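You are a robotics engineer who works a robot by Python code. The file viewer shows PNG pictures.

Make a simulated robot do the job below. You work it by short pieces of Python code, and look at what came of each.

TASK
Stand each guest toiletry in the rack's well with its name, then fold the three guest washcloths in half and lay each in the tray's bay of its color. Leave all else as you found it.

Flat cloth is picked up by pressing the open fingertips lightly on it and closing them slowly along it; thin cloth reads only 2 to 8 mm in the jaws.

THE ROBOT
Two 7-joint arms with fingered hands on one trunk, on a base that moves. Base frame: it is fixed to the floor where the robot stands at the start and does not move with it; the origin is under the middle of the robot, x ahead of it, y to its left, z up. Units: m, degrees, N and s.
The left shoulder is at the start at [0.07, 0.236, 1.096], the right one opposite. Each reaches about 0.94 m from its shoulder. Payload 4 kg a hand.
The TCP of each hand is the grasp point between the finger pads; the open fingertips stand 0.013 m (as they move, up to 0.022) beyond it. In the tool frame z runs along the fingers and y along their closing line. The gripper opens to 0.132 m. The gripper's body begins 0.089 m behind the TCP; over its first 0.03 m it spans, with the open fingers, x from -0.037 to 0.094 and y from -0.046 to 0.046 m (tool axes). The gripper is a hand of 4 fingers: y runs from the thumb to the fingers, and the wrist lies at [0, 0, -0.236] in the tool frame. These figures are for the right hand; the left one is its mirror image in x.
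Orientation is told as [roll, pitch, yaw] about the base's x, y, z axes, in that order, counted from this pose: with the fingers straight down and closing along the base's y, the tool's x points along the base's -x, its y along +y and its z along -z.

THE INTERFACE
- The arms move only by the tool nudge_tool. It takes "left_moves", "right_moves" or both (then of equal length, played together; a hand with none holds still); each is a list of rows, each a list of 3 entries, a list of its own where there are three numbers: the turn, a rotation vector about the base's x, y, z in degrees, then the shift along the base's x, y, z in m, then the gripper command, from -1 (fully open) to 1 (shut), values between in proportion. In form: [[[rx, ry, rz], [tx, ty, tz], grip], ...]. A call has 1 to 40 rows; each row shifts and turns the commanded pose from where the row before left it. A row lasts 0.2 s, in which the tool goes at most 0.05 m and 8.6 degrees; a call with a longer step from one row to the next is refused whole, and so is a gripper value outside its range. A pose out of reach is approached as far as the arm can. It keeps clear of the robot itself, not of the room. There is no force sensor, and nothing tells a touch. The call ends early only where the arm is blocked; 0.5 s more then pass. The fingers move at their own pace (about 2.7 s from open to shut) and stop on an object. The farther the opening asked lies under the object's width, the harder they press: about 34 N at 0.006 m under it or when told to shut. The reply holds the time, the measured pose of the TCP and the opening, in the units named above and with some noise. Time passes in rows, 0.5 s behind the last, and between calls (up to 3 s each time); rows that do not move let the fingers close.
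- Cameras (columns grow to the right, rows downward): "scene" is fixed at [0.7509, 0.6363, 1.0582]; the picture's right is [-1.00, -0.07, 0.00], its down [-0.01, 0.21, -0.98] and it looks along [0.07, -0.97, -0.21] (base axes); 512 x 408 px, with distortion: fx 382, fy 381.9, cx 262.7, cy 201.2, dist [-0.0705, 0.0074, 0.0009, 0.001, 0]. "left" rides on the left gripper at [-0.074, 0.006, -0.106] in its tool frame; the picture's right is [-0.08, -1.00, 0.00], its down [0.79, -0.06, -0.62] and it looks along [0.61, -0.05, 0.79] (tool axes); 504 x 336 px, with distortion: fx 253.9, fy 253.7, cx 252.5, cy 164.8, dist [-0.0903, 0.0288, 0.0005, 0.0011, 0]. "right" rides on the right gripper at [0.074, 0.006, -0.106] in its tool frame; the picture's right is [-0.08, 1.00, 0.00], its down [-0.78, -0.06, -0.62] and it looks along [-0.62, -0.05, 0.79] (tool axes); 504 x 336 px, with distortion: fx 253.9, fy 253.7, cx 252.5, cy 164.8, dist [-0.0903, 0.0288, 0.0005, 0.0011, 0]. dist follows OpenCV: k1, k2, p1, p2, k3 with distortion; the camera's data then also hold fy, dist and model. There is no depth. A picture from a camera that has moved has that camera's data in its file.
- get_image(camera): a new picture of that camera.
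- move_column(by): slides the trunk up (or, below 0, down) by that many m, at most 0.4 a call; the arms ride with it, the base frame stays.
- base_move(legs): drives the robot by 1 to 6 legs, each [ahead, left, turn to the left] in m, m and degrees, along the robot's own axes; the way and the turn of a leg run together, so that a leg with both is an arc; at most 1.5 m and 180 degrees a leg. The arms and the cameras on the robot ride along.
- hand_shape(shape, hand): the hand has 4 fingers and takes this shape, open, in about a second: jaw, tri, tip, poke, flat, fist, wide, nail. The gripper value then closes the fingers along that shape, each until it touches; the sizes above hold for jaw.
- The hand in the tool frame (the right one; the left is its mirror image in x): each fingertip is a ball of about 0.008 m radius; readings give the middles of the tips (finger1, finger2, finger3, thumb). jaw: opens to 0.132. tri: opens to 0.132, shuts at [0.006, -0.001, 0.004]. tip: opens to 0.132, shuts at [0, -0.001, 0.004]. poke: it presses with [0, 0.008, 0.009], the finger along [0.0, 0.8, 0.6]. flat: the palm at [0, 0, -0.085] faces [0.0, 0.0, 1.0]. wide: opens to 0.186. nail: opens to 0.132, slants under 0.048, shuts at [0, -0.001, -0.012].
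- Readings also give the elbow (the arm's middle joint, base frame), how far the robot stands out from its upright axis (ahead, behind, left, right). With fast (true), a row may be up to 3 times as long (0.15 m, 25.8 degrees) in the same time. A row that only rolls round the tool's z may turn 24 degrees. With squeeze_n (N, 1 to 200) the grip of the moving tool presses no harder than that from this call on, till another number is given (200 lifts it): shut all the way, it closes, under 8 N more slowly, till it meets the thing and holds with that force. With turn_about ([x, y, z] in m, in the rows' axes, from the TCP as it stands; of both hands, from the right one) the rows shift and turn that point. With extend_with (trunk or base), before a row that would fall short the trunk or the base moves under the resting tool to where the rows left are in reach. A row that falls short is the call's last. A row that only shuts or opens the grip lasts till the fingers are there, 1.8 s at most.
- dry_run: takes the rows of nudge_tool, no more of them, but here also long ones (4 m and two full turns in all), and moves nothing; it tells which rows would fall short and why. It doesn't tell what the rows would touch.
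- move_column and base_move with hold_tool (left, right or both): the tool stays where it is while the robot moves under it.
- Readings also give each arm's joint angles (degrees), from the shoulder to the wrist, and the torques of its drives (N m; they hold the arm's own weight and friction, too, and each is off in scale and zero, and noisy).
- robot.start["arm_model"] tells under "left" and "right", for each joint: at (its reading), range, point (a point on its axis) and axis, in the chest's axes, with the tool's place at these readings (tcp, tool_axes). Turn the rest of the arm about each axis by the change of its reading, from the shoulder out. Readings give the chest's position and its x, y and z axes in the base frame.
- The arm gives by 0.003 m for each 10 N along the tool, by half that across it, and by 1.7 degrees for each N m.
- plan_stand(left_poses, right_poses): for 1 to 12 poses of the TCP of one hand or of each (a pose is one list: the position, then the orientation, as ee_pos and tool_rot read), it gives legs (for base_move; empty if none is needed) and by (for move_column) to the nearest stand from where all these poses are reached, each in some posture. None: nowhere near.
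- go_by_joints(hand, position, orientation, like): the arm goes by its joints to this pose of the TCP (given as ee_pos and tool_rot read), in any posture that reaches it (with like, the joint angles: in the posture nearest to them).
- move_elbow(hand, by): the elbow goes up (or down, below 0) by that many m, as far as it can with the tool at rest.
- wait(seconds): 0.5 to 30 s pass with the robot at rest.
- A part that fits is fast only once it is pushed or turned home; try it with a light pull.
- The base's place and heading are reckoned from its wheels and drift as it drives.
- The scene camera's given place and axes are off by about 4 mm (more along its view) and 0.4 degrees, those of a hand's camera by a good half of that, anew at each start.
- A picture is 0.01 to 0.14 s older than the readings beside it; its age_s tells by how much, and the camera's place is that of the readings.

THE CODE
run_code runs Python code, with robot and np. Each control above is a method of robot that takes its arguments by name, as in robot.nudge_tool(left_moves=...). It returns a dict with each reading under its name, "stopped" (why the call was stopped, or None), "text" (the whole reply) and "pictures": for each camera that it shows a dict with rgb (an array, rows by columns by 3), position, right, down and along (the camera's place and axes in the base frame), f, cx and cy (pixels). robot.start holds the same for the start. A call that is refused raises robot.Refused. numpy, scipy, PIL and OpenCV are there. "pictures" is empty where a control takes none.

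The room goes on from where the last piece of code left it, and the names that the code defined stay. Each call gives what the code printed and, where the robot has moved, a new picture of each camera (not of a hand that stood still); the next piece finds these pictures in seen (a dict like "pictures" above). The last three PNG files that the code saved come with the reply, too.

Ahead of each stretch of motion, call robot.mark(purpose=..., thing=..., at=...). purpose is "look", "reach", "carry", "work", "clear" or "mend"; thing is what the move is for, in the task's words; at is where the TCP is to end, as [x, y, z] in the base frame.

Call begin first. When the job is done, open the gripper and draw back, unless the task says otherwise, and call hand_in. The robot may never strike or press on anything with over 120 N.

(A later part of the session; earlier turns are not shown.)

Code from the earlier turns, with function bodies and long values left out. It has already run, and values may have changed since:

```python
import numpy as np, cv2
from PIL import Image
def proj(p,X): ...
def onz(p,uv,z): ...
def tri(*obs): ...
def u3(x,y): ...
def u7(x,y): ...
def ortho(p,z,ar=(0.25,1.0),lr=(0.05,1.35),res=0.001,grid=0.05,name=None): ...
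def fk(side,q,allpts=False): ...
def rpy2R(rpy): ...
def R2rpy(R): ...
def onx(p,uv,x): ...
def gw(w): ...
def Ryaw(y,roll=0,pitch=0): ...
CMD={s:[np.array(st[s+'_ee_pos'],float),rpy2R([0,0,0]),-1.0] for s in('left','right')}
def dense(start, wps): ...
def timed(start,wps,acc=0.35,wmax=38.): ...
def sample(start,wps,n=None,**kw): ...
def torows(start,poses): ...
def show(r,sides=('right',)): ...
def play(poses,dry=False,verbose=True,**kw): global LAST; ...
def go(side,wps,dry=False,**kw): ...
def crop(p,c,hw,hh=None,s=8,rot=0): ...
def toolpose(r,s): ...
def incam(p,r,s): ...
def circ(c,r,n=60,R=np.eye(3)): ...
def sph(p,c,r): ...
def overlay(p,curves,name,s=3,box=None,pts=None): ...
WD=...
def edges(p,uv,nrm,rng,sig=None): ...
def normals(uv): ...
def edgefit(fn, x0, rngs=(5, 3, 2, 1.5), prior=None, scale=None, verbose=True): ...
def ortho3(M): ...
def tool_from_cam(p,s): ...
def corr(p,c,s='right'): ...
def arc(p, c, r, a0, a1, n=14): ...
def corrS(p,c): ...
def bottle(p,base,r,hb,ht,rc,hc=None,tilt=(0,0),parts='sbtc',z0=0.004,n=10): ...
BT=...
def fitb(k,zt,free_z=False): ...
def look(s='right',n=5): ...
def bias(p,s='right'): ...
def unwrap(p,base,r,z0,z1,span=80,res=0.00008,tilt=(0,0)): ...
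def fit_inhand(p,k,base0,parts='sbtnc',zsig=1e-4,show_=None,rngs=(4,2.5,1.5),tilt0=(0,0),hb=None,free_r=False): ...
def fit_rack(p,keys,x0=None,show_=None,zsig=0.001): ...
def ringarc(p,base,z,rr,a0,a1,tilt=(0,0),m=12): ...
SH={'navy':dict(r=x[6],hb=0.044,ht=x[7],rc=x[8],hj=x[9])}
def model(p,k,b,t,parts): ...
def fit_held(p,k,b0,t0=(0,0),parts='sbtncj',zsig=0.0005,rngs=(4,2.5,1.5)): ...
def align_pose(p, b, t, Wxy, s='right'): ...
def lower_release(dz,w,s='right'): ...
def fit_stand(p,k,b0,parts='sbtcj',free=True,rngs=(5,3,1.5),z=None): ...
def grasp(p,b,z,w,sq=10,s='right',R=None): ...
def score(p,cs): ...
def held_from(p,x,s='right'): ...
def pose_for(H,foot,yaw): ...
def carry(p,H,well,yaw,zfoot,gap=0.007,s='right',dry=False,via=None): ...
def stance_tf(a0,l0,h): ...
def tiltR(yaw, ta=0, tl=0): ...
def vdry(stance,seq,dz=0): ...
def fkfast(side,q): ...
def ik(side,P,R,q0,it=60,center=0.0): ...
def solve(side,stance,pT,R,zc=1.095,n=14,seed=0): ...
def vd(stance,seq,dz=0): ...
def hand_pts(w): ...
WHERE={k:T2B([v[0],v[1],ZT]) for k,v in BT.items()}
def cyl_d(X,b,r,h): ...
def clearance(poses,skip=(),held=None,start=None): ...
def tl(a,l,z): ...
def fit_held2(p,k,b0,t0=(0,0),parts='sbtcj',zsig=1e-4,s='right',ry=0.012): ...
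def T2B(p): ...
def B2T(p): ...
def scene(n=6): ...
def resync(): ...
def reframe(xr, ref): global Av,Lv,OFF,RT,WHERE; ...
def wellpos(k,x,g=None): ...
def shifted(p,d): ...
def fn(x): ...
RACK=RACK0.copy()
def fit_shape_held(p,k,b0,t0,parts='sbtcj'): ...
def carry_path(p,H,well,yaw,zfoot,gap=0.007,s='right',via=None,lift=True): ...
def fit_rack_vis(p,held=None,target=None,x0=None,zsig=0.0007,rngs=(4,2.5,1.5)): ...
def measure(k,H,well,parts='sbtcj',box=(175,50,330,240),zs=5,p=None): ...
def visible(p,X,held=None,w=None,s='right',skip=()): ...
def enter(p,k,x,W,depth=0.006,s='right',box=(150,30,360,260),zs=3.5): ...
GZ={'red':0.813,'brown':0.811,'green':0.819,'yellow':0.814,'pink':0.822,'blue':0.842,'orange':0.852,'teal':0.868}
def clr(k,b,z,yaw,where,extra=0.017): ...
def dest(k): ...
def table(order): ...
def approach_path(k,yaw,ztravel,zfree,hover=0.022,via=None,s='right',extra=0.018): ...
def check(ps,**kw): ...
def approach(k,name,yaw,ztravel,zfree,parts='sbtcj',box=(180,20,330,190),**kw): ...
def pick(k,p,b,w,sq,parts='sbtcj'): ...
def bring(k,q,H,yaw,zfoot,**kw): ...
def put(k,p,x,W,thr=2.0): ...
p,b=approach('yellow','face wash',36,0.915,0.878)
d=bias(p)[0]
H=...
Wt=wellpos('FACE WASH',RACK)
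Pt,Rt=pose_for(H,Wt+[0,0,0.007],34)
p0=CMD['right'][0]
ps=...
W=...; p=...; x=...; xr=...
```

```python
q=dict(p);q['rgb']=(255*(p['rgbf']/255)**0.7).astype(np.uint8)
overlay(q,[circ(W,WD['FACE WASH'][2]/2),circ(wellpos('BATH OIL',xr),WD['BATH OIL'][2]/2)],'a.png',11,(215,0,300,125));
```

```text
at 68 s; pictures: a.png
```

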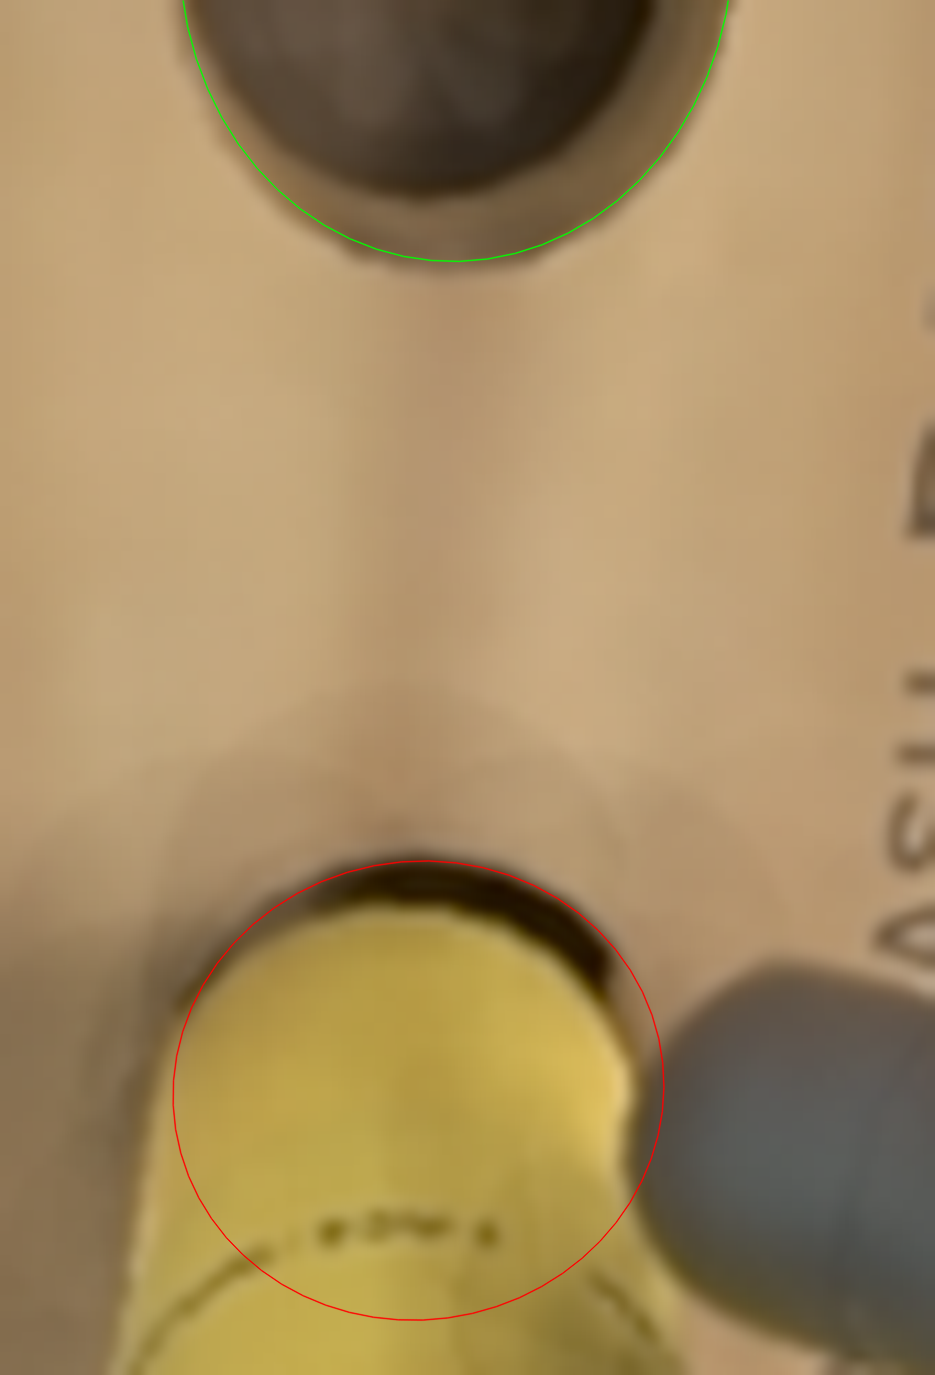

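```python
W=W+np.array([0.56,-0.83,0])*0.0002
ok=put('yellow',p,x,W);print(ok)
```

```text
med|res| 0.2 per curve mean [0.1, -0.0, 0.1, -0.2, -0.2, 0.1]
cap moved px [-1.3 -0.9] foot-well mm [ 0.7 -0.4 -6.3] lean [ 1.3 -2.6] tau [10.56, 15.14, 5.5, -3.67, 0.2, -0.06, 0.1] bias (array([ 0.0004, -0.0028,  0.0007]), array([ 0.1515, -0.0332,  0.042 ]))
t 71.4 stopped None
right pos [ 0.7519 -0.4151  0.8278] T [0.7166 0.4699 0.8278] rot [0.9, -0.6, 33.9] w 0.044 err [ 0.0003 -0.0008 -0.0012] 
  q [-15.3, 124.4, -8.1, 108.2, -54.5, 24.3, -6.5] tau [10.96, 15.54, 5.19, -3.6, 0.07, 0.02, 0.05] elbow [0.486, -0.4114, 1.275] 
  tips [[0.0236, 0.0288, 0.0049], [0.0003, 0.0299, 0.0052], [-0.0242, 0.0298, 0.0053], [-0.0004, -0.0324, 0.003]]
True
at 71 s; pictures: scene, right, a.png
```

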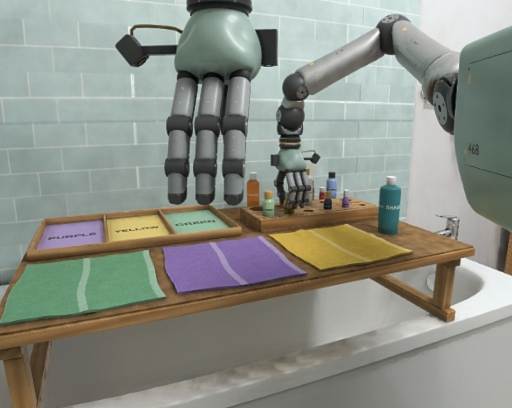

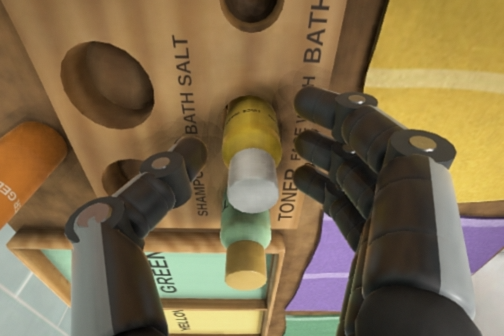

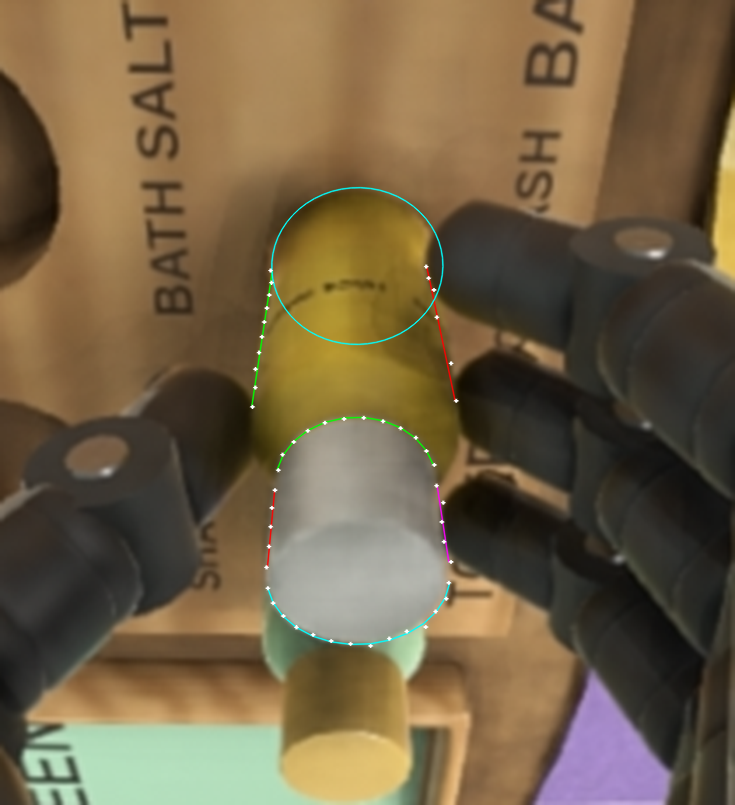

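```python
for g in (0.829,0.842):
    GZ['pink']=g; table(['pink'])
GZ['pink']=0.829
SH['pink']=dict(r=0.0245,hb=0.06,ht=0.084,rc=0.0248,hj=0.069)
p,b=approach('pink','bath salt',18,0.935,0.875,box=(170,10,340,190),via=[(0.83,0.43)])
```

```text
yaw    -62 -52 -42 -32 -22 -12  -2   8  18  28  38  48  58  68  78  88  98 108 118
pink    10   4   1   2   7  14  20  22  22  18  17  20  16  14  15  10   4   0  -1 pick
       -10  -8  -2   5   7   4   6  10   9   7   4   6  10   2  -5 -10 -10  -5  -5 place
yaw    -62 -52 -42 -32 -22 -12  -2   8  18  28  38  48  58  68  78  88  98 108 118
pink    15   9   6   7  12  17  20  22  22  18  17  20  18  17  19  13   8   3   3 pick
        -8  -6   0   7  11   9  11  14  14  12   9  11  11   2  -5 -10 -10  -5  -5 place
14 rows {'white': (0.0118, 8), 'pink': (0.0166, 14), 'yellow': (0.0051, 1)} every row is in reach
t 74.6 stopped None
right pos [ 0.7244 -0.6341  0.871 ] T [0.8971 0.3428 0.871 ] rot [0.0, 0.0, 17.8] w 0.066 err [ 0.0017 -0.0003 -0.    ] 
  q [-25.4, 124.1, -18.1, 67.0, -55.8, 45.7, -24.4] tau [11.74, 18.86, 3.11, -5.7, 0.09, -0.06, 0.08] elbow [0.5125, -0.4148, 1.2485] 
  tips [[0.0221, 0.0406, 0.0052], [-0.0006, 0.0406, 0.0044], [-0.0228, 0.0411, 0.0044], [0.0002, -0.0429, 0.0029]]
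med|res| 0.32 per curve mean [0.2, -0.2, 0.8, 0.3, 0.3, -0.2, 0.1]
found [0.8963 0.3418 0.762 ] was [0.896  0.3415 0.762 ] {'r': 0.0244, 'hb': 0.06, 'ht': 0.0835, 'rc': 0.0242, 'hj': 0.0711} bias (array([ 0.002 , -0.0007, -0.0008]), array([ 0.1228,  0.0848, -0.1192]))
at 75 s; pictures: scene, right, a.png
```

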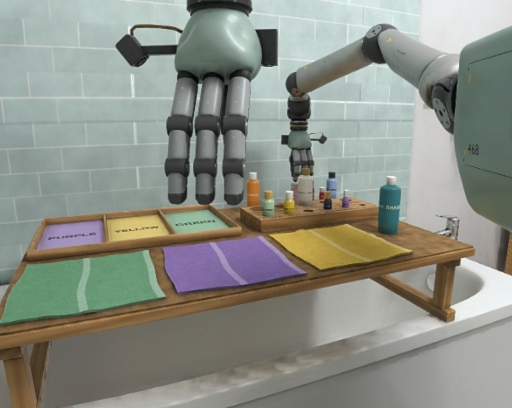

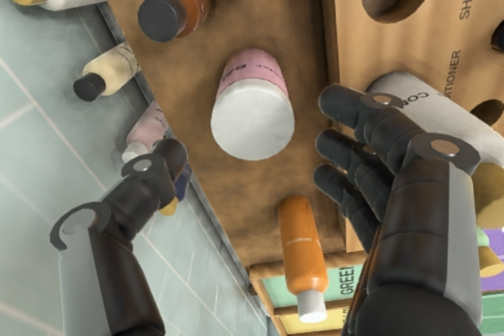

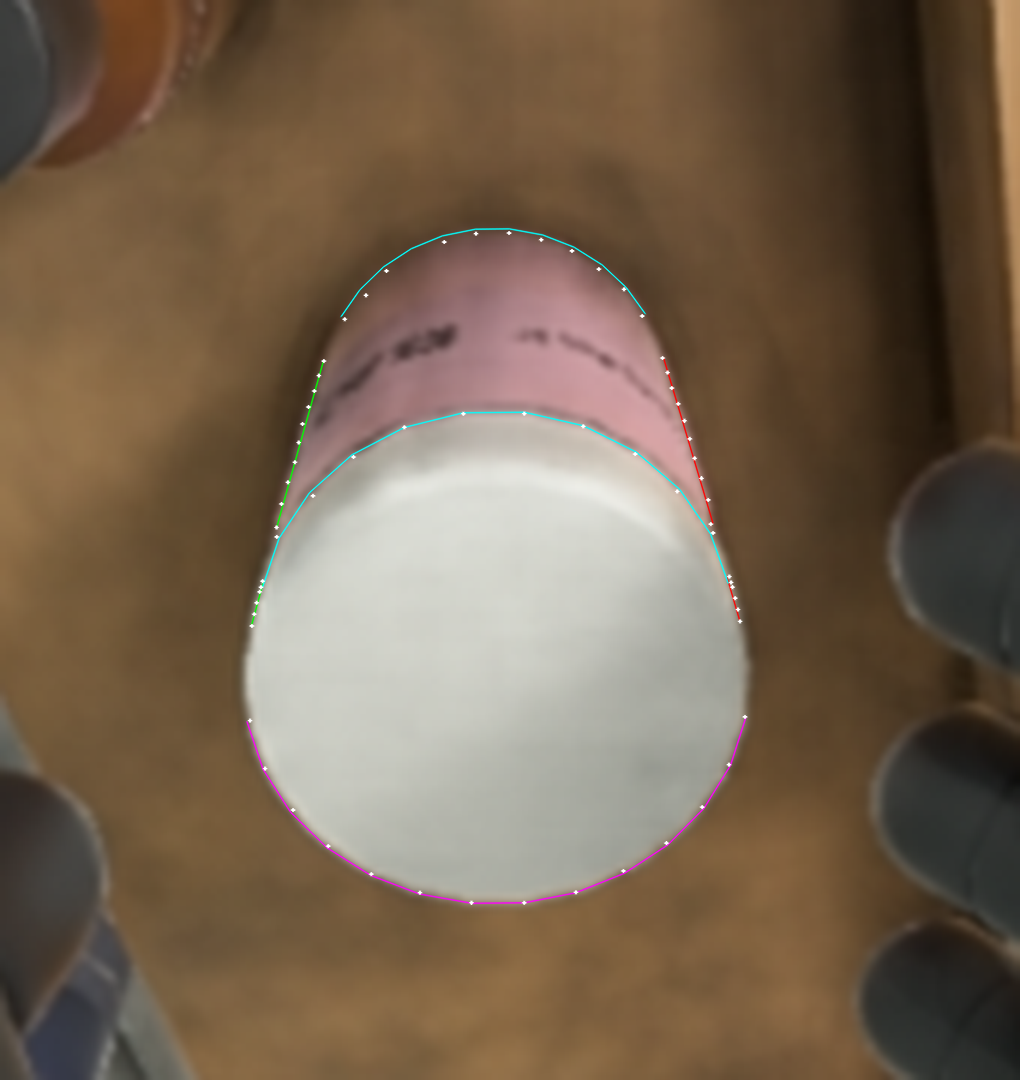

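```python
GZ['pink']=0.835
q,H=pick('pink',p,b,0.032,20)
if bring('pink',q,H,12,0.845,via=[(0.865,0.435)]):
    p,x,W,xr=measure('pink',H,'BATH SALT',box=(160,30,350,230))
```

```text
t 77.1 stopped None
right pos [ 0.723  -0.634   0.8349] T [0.8963 0.3417 0.8349] rot [0.1, 0.0, 17.8] w 0.0396 err [ 0.0019 -0.0007 -0.0009] 
  q [-27.5, 121.2, -16.6, 67.9, -53.4, 42.3, -22.8] tau [11.08, 19.04, 3.22, -6.01, 0.07, 0.1, 0.04] elbow [0.5104, -0.4258, 1.2334] 
  tips [[0.0229, 0.0219, 0.0043], [0.0, 0.0319, 0.0051], [-0.0231, 0.0235, 0.0045], [-0.0003, -0.0284, 0.0012]]
med|res| 0.24 per curve mean [0.2, -0.3, 0.0, -0.0, -0.6, 0.1, -0.0]
held (array([-0.0005,  0.    ,  0.0739]), array([-0.006 ,  0.0351, -0.9994])) TCP height over table 0.0737 lean [-1.8 -0.2]
11 rows {'white': (0.0205, 6)} every row is in reach
t 79.8 stopped None
right pos [ 0.771  -0.4972  0.8763] T [0.798  0.4483 0.8763] rot [2.0, -0.2, 11.8] w 0.0396 err [ 0.0005 -0.0012 -0.0015] 
  q [-18.7, 125.2, -6.4, 88.8, -61.5, 35.6, -1.0] tau [12.78, 17.99, 5.25, -4.69, 0.08, 0.1, 0.05] elbow [0.5002, -0.4063, 1.2727] 
  tips [[0.0229, 0.0219, 0.0043], [0.0, 0.0319, 0.0051], [-0.0231, 0.0235, 0.0045], [-0.0003, -0.0284, 0.0012]]
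med|res| 0.22 per curve mean [0.1, -0.2, 0.0, -0.2, 0.6, -0.3, -0.0]
med|res| 0.19 per curve mean [-0.1, -0.5, -0.1]
[('BATH SALT', 20), ('BATH OIL', 10), ('BATH OIL', 7)]
rack d mm [ 1.7 -0.4 -1.6 -2.8]
foot-well mm [-0.4  0.4  6.6] lean [-0.3 -0.5] bias (array([ 0.0019, -0.0017, -0.0022]), array([ 0.0524,  0.2435, -0.0837]))
at 80 s; pictures: scene, right, c.png, a.png, b.png
```

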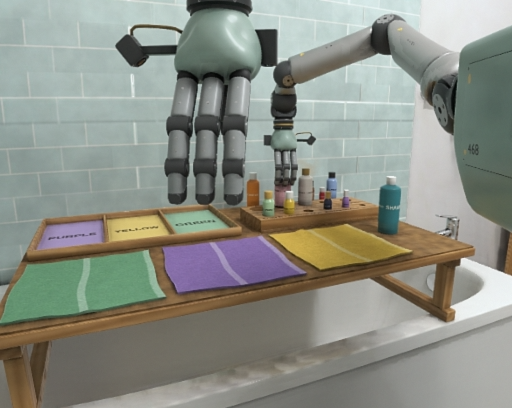

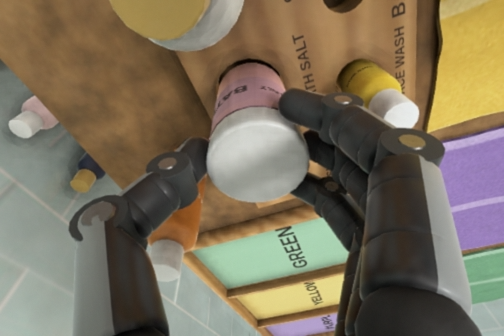

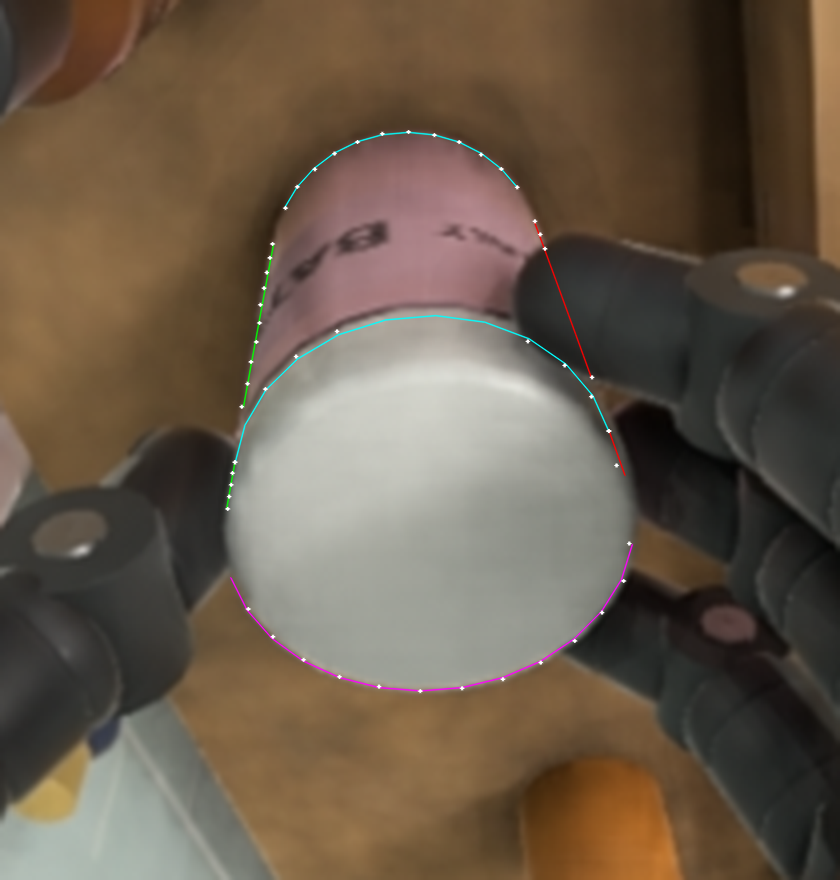

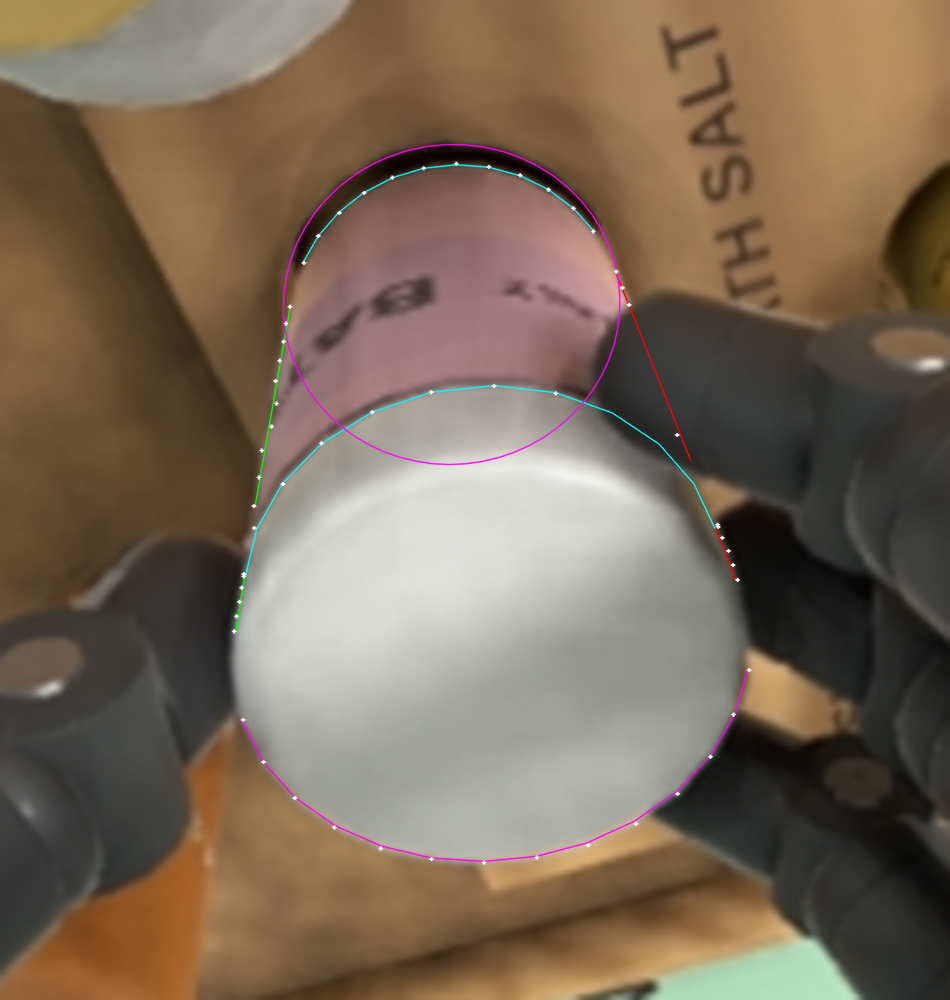

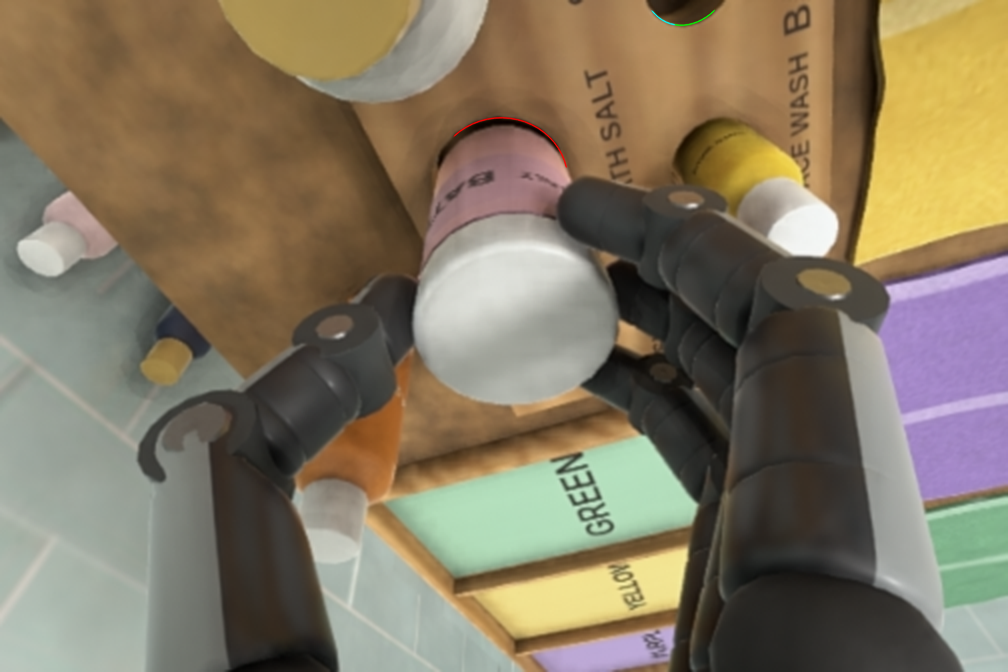

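```python
ok=put('pink',p,x,W);print(ok)
if ok:
    BT['brown'][2]=0.0133
    SH['brown']=dict(r=0.0133,hb=0.046,ht=0.0834,rc=0.0092,hj=0.064)
    p,b=approach('brown','bath oil',-40,0.935,0.875,via=[(0.885,0.40)])
```

```text
med|res| 0.25 per curve mean [0.1, -0.2, -0.1, 0.6, -0.2, 0.0]
cap moved px [-0. -0.] foot-well mm [-1.5  1.3 -4.3] lean [-0.  -0.3] tau [12.82, 17.2, 5.35, -4.47, 0.02, -0.02, 0.02] bias (array([ 0.0001, -0.0003, -0.0005]), array([-0.008 ,  0.0031, -0.0704]))
t 83.8 stopped None
right pos [ 0.7706 -0.4976  0.8446] T [0.7982 0.4477 0.8446] rot [2.2, 0.1, 11.8] w 0.0621 err [-0.0009 -0.0008 -0.0002] 
  q [-22.1, 123.2, -5.6, 88.8, -59.1, 33.2, 0.0] tau [11.9, 16.88, 5.03, -4.41, 0.08, 0.05, 0.04] elbow [0.5065, -0.4147, 1.2595] 
  tips [[0.0238, 0.0382, 0.0054], [-0.0005, 0.0395, 0.0062], [-0.0234, 0.0383, 0.0055], [0.0003, -0.0413, 0.0048]]
True
18 rows {'white': (0.0233, 6), 'brown': (0.0198, 18), 'yellow': (0.0173, 1), 'pink': (0.0026, 1)} every row is in reach
at 84 s; pictures: scene, right, a.png
```

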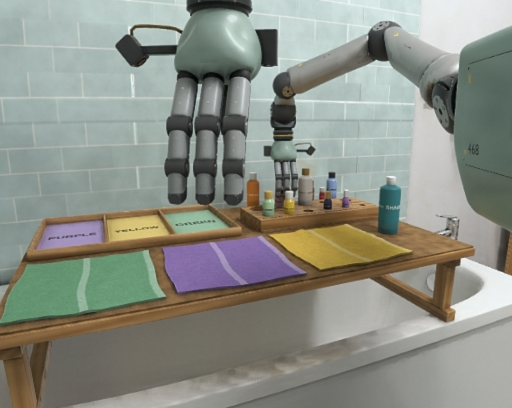

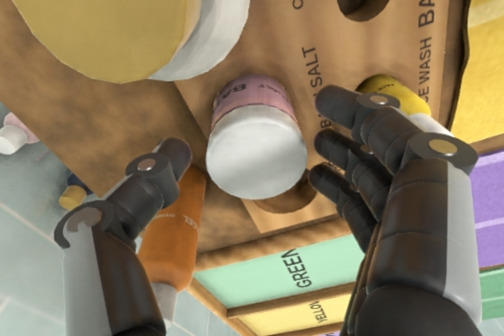

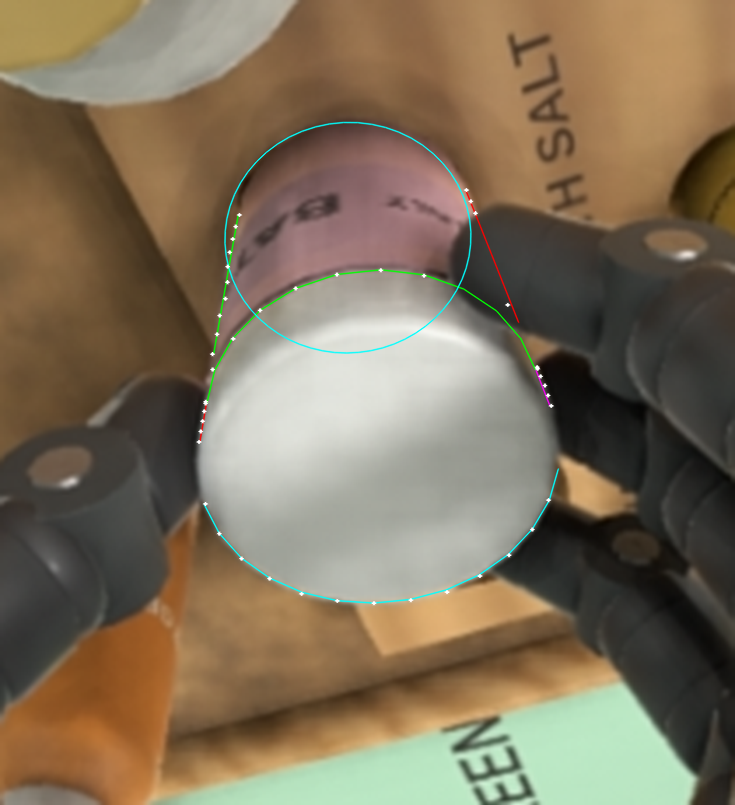

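```python
def check(ps,**kw):
    c=clearance(ps,**kw); t=robot.dry_run(right_moves=torows(CMD['right'],ps))['text'].split('\n')[0]; print(len(ps),'rows',c,t)
    return 'every row' in t and all(v[0]>0.004 or (v[1]<=2 and v[0]>0.001) for v in c.values())
p,b=approach('brown','bath oil',-40,0.935,0.875,via=[(0.885,0.40)])
```

```text
18 rows {'white': (0.0233, 6), 'brown': (0.0198, 18), 'yellow': (0.0173, 1), 'pink': (0.0026, 1)} every row is in reach
t 87.9 stopped None
right pos [ 0.6788 -0.6886  0.8703] T [0.9238 0.277  0.8703] rot [-0.1, 0.2, -40.0] w 0.0446 err [ 0.0011 -0.     -0.0001] 
  q [-30.4, 118.1, -14.1, 51.3, -66.0, 47.7, 15.6] tau [10.07, 20.12, 2.35, -6.29, 0.17, 0.1, -0.01] elbow [0.51, -0.4335, 1.2155] 
  tips [[0.0225, 0.0299, 0.0049], [0.0005, 0.029, 0.0051], [-0.0227, 0.0301, 0.0057], [0.0009, -0.032, 0.0026]]
med|res| 0.32 per curve mean [0.1, 0.9, -0.2, -0.1, -0.2, -0.1, 0.1]
found [0.9224 0.2766 0.762 ] was [0.9232 0.276  0.762 ] {'r': 0.0132, 'hb': 0.046, 'ht': 0.0834, 'rc': 0.0091, 'hj': 0.0643} bias (array([ 0.0013, -0.0004, -0.0013]), array([0.2211, 0.2221, 0.1471]))
at 88 s; pictures: scene, right, a.png
```

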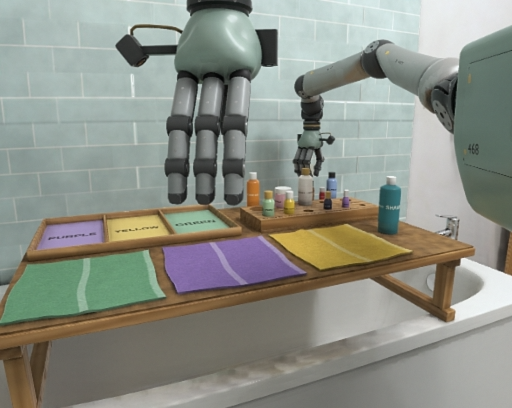

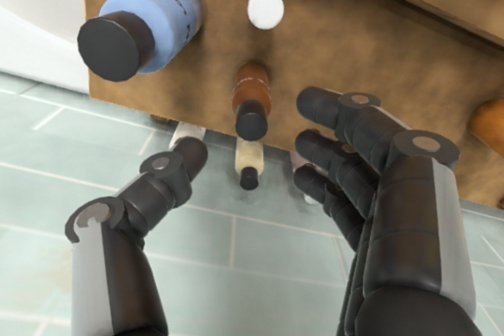

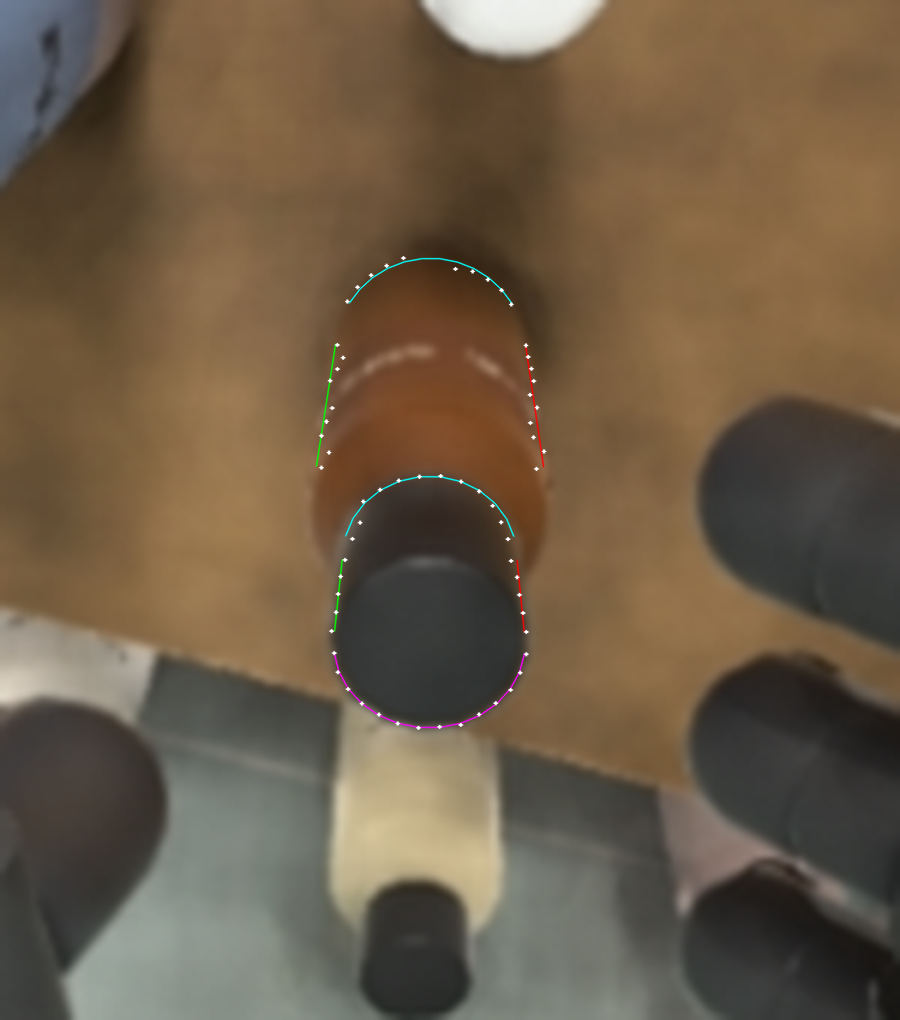

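```python
GZ['brown']=0.8125
q,H=pick('brown',p,b,0.0215,11)
if bring('brown',q,H,39,0.875,via=[(0.76,0.305,5)]):
    p,x,W,xr=measure('brown',H,'BATH OIL')
```

```text
t 90.7 stopped None
right pos [ 0.6761 -0.6895  0.8151] T [0.9233 0.2742 0.8151] rot [-0.1, 0.2, -40.0] w 0.0242 err [-0.0005 -0.0023  0.0013] 
  q [-33.2, 113.4, -11.0, 53.8, -61.4, 42.2, 19.1] tau [9.93, 19.8, 2.92, -5.64, 0.09, -0.01, 0.05] elbow [0.5031, -0.4421, 1.19] 
  tips [[0.0234, 0.015, 0.0028], [0.0006, 0.0217, 0.0046], [-0.0225, 0.0138, 0.0034], [-0.0004, -0.0184, 0.0015]]
med|res| 0.28 per curve mean [0.6, -0.2, 0.1, -0.4, 0.1, -0.4, -0.2]
held (array([ 0.    , -0.0005,  0.0511]), array([-0.0236,  0.0579, -0.998 ])) TCP height over table 0.0531 lean [-1.4  3.1]
21 rows {'navy': (0.0236, 21), 'white': (0.0177, 21), 'blue': (0.0207, 1), 'red': (0.0158, 1)} every row is in reach
t 95.3 stopped None
right pos [ 0.696  -0.4472  0.8561] T [0.7187 0.4055 0.8561] rot [3.3, -1.4, 38.7] w 0.0212 err [-0.0001 -0.0009  0.0003] 
  q [2.5, 122.5, -21.8, 108.8, -61.6, 28.4, -21.5] tau [8.45, 17.52, 5.45, -3.5, 0.18, 0.0, 0.13] elbow [0.4264, -0.4154, 1.2752] 
  tips [[0.0226, 0.018, 0.0052], [-0.0001, 0.0204, 0.0062], [-0.0228, 0.017, 0.0054], [-0.0006, -0.0218, 0.0041]]
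med|res| 0.29 per curve mean [0.3, -0.2, 0.2, 0.1, -0.1, 0.3, 0.1]
med|res| 0.15 per curve mean [-0.1]
[('BATH OIL', 22)]
rack d mm [ 1.3 -2.1  0.8  0. ]
foot-well mm [-1.6  1.2  7. ] lean [2.2 3.4] bias (array([-0.0008, -0.0017,  0.0014]), array([ 0.1696,  0.1696, -0.0698]))
at 95 s; pictures: scene, right, c.png, a.png, b.png
```

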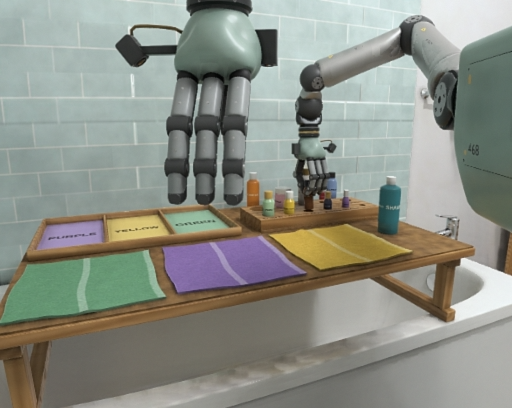

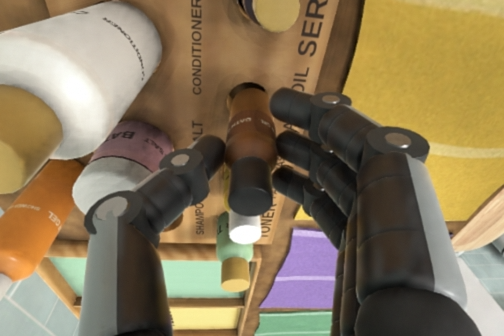

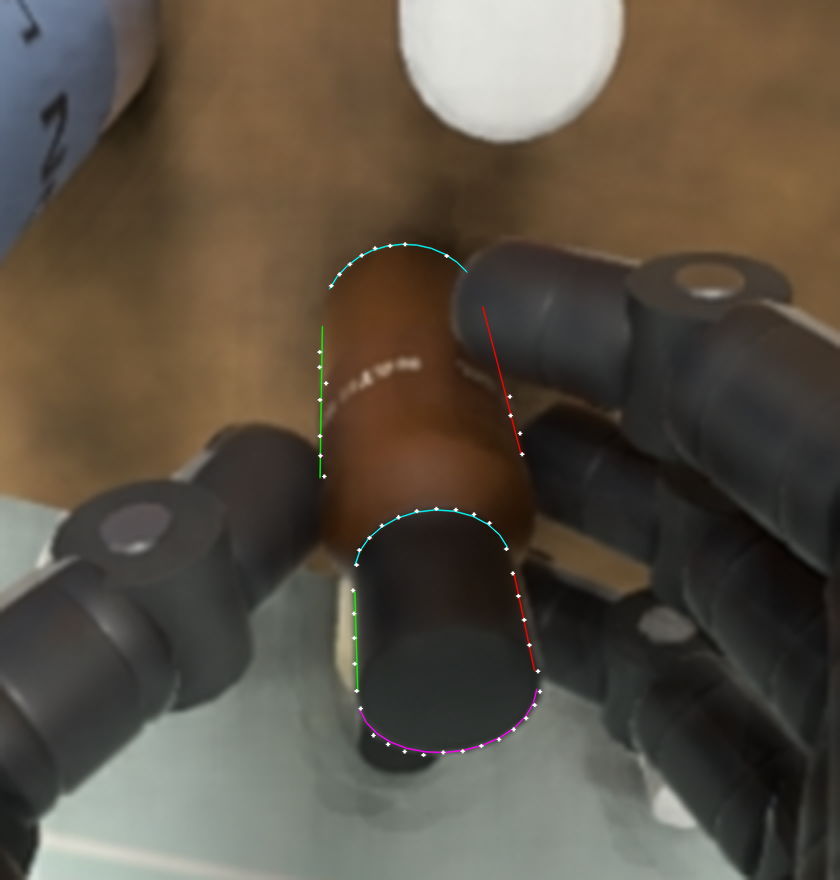

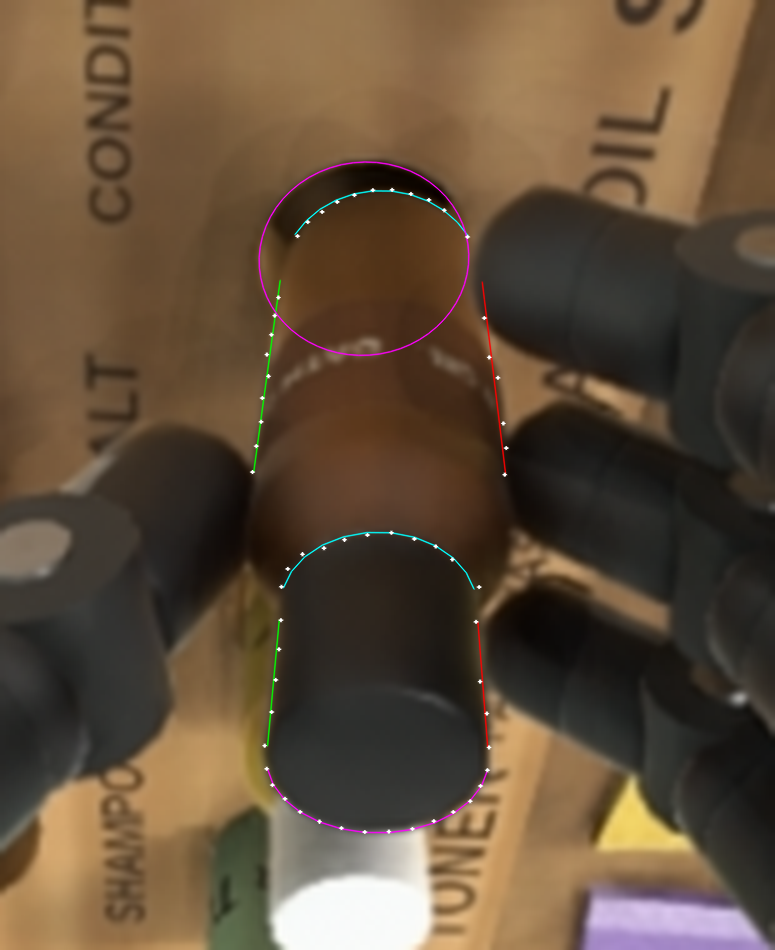

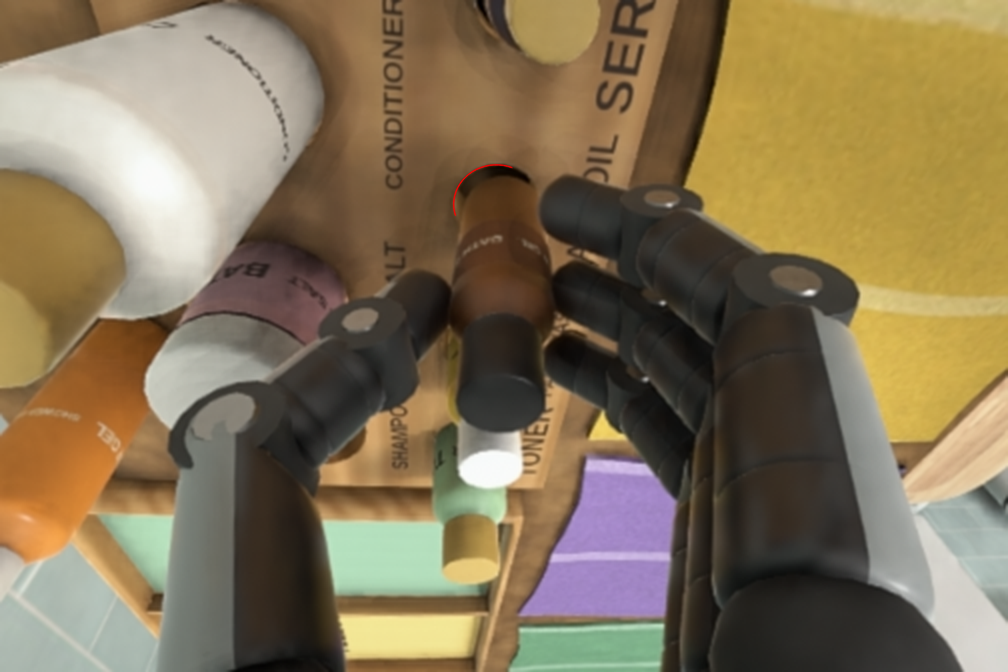

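```python
ok=put('brown',p,x,W);print(ok)
import shutil;shutil.copy('a.png','c.png')
if ok:
    SH['red']=dict(r=0.0091,hb=0.048,ht=0.0697,rc=0.0091,hj=0.053)
    p,b=approach('red','lip balm',30,0.935,0.875,via=[(0.76,0.30)])
```

```text
med|res| 0.19 per curve mean [0.0, -0.0, 0.1, -0.2, 0.5, 0.1]
cap moved px [ 0.2 -0.2] foot-well mm [ 0.7  1.9 -7. ] lean [ 0.8 -1.8] tau [7.46, 17.43, 5.7, -2.89, 0.24, -0.05, 0.1] bias (array([-0.0001,  0.0001,  0.0004]), array([ 0.31  ,  0.1701, -0.1478]))
t 99.0 stopped None
right pos [ 0.6962 -0.4469  0.8222] T [0.7185 0.4058 0.8222] rot [-0.4, -2.6, 38.8] w 0.0409 err [ 0.0015 -0.0014 -0.0002] 
  q [6.5, 119.2, -27.4, 112.7, -57.7, 19.8, -19.7] tau [7.31, 17.4, 5.82, -3.06, 0.17, 0.03, 0.06] elbow [0.4169, -0.4283, 1.2522] 
  tips [[0.0232, 0.0285, 0.0049], [0.0005, 0.0296, 0.0051], [-0.0225, 0.028, 0.0054], [0.0002, -0.0298, 0.0029]]
True
15 rows {'navy': (0.0209, 1), 'white': (0.0118, 1), 'red': (0.0169, 15), 'pink': (0.0152, 1), 'brown': (0.0056, 1)} every row is in reach
t 102.5 stopped None
right pos [ 0.6378 -0.6437  0.8564] T [0.8649 0.2619 0.8564] rot [0.0, 0.1, 29.7] w 0.0364 err [-0.003  -0.0007 -0.0003] 
  q [-1.8, 119.9, -35.8, 76.7, -59.3, 37.2, -42.6] tau [7.15, 22.18, 4.01, -5.09, 0.17, -0.08, 0.08] elbow [0.4345, -0.4327, 1.2495] 
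  tips [[0.0231, 0.0261, 0.0055], [-0.0001, 0.026, 0.0055], [-0.0228, 0.0264, 0.0048], [0.0005, -0.0279, 0.0037]]
med|res| 0.26 per curve mean [-0.0, -0.2, 0.9, 0.3, 0.4, -0.3, 0.1]
found [0.8663 0.2646 0.762 ] was [0.8656 0.2649 0.762 ] {'r': 0.0089, 'hb': 0.048, 'ht': 0.0692, 'rc': 0.0087, 'hj': 0.0557} bias (array([-0.0021, -0.0012, -0.0021]), array([ 0.0346,  0.1827, -0.156 ]))
at 102 s; pictures: scene, right, c.png, a.png
```

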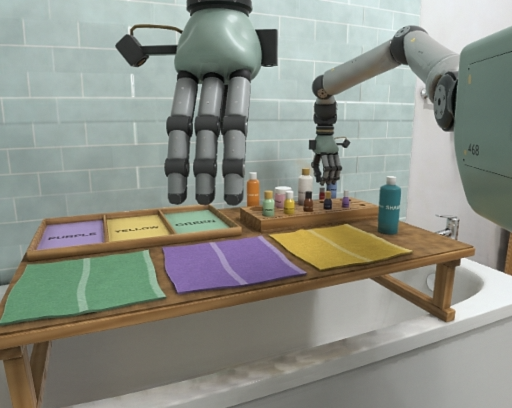

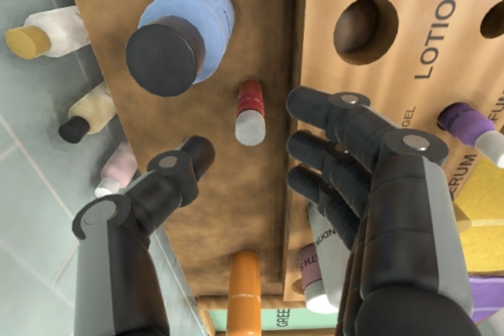

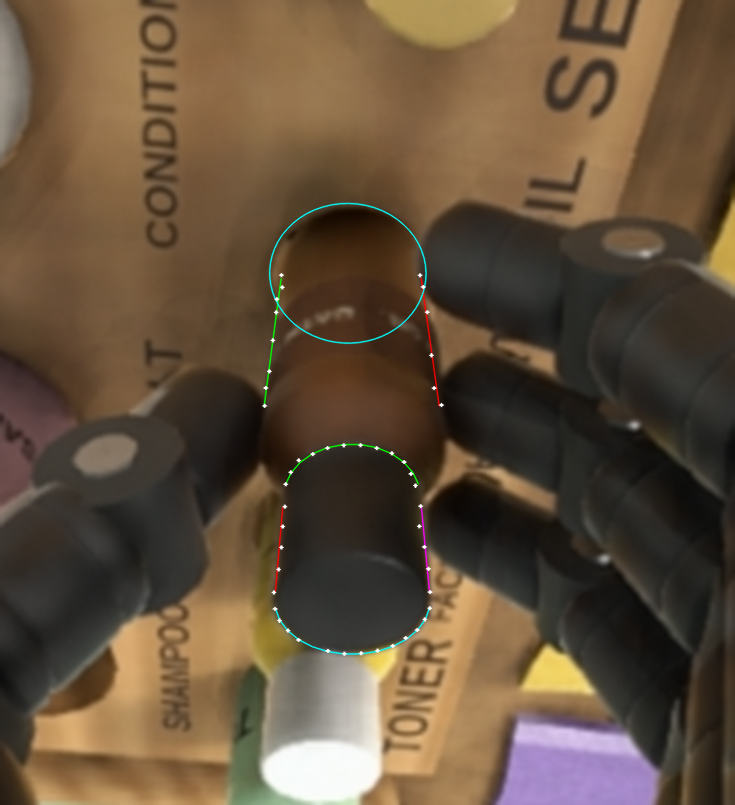

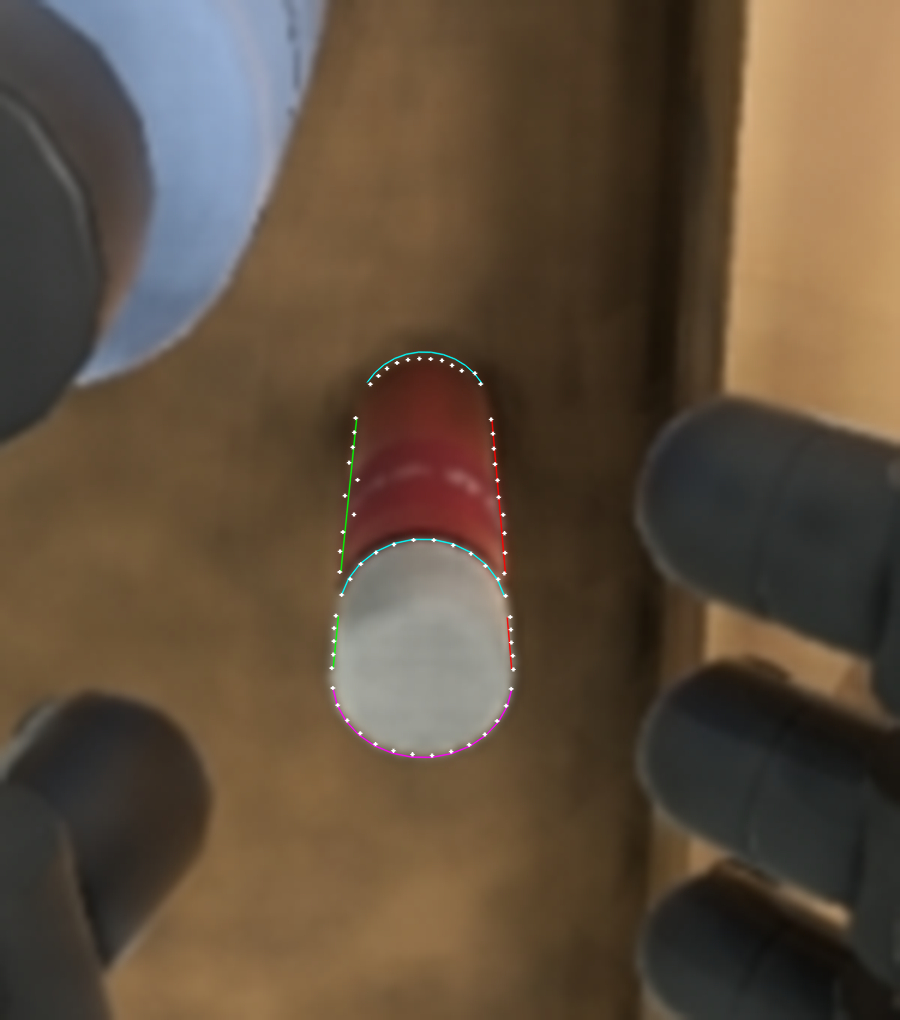

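```python
GZ['red']=0.816
b=b+np.array([np.cos(np.radians(30)),np.sin(np.radians(30)),0])*0.0004
q,H=pick('red',p,b,0.013,9)
H=(np.array([H[0][0]*0.5,-0.001,H[0][2]]),np.array([0,0.01,-1.0]))
if bring('red',q,H,32,0.822):
    p,x,W,xr=measure('red',H,'LIP BALM')
```

```text
t 105.9 stopped None
right pos [ 0.6425 -0.6438  0.8176] T [0.8672 0.266  0.8176] rot [-0.1, 0.1, 29.7] w 0.0117 err [-0.0008 -0.0015 -0.0005] 
  q [-4.5, 116.0, -34.4, 76.0, -57.0, 34.0, -41.4] tau [6.76, 22.48, 4.36, -4.89, 0.07, 0.03, 0.04] elbow [0.4395, -0.4417, 1.2269] 
  tips [[0.0233, 0.0093, 0.0034], [0.0001, 0.0174, 0.0055], [-0.0232, 0.0099, 0.0042], [-0.0007, -0.0142, 0.002]]
med|res| 0.17 per curve mean [-0.0, -0.1, 0.0, -0.0, 0.5, -0.5, -0.0]
held (array([ 0.0003, -0.001 ,  0.055 ]), array([ 0.0248,  0.0762, -0.9968])) TCP height over table 0.0557 lean [-3.1 -3.1]
9 rows {'purple': (0.024, 6)} every row is in reach
t 108.1 stopped None
right pos [ 0.5258 -0.532   0.859 ] T [0.7137 0.2154 0.859 ] rot [0.7, 0.0, 31.9] w 0.0126 err [-0.0008  0.0006 -0.0012] 
  q [31.1, 134.7, -61.5, 113.1, -56.3, 26.6, -35.9] tau [0.53, 16.57, 5.36, -3.57, 0.06, 0.09, 0.1] elbow [0.3023, -0.3858, 1.2928] 
  tips [[0.0237, 0.0117, 0.005], [-0.0001, 0.017, 0.0055], [-0.0229, 0.0135, 0.0054], [0.0001, -0.0163, 0.004]]
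med|res| 0.13 per curve mean [0.3, -0.1, -0.0, 0.1, 0.2, -0.4, 0.1]
med|res| 0.12 per curve mean [0.2, 0.1, -0.1]
[('SHAMPOO', 10), ('LOTION', 61), ('LIP BALM', 28)]
rack d mm [-0.1 -0.4 -0.7 -1.7]
foot-well mm [-0.5  2.5  7.2] lean [-0.2 -0.6] bias (array([ 0.0008,  0.0003, -0.0011]), array([0.2217, 0.2098, 0.004 ]))
at 108 s; pictures: scene, right, c.png, a.png, b.png
```

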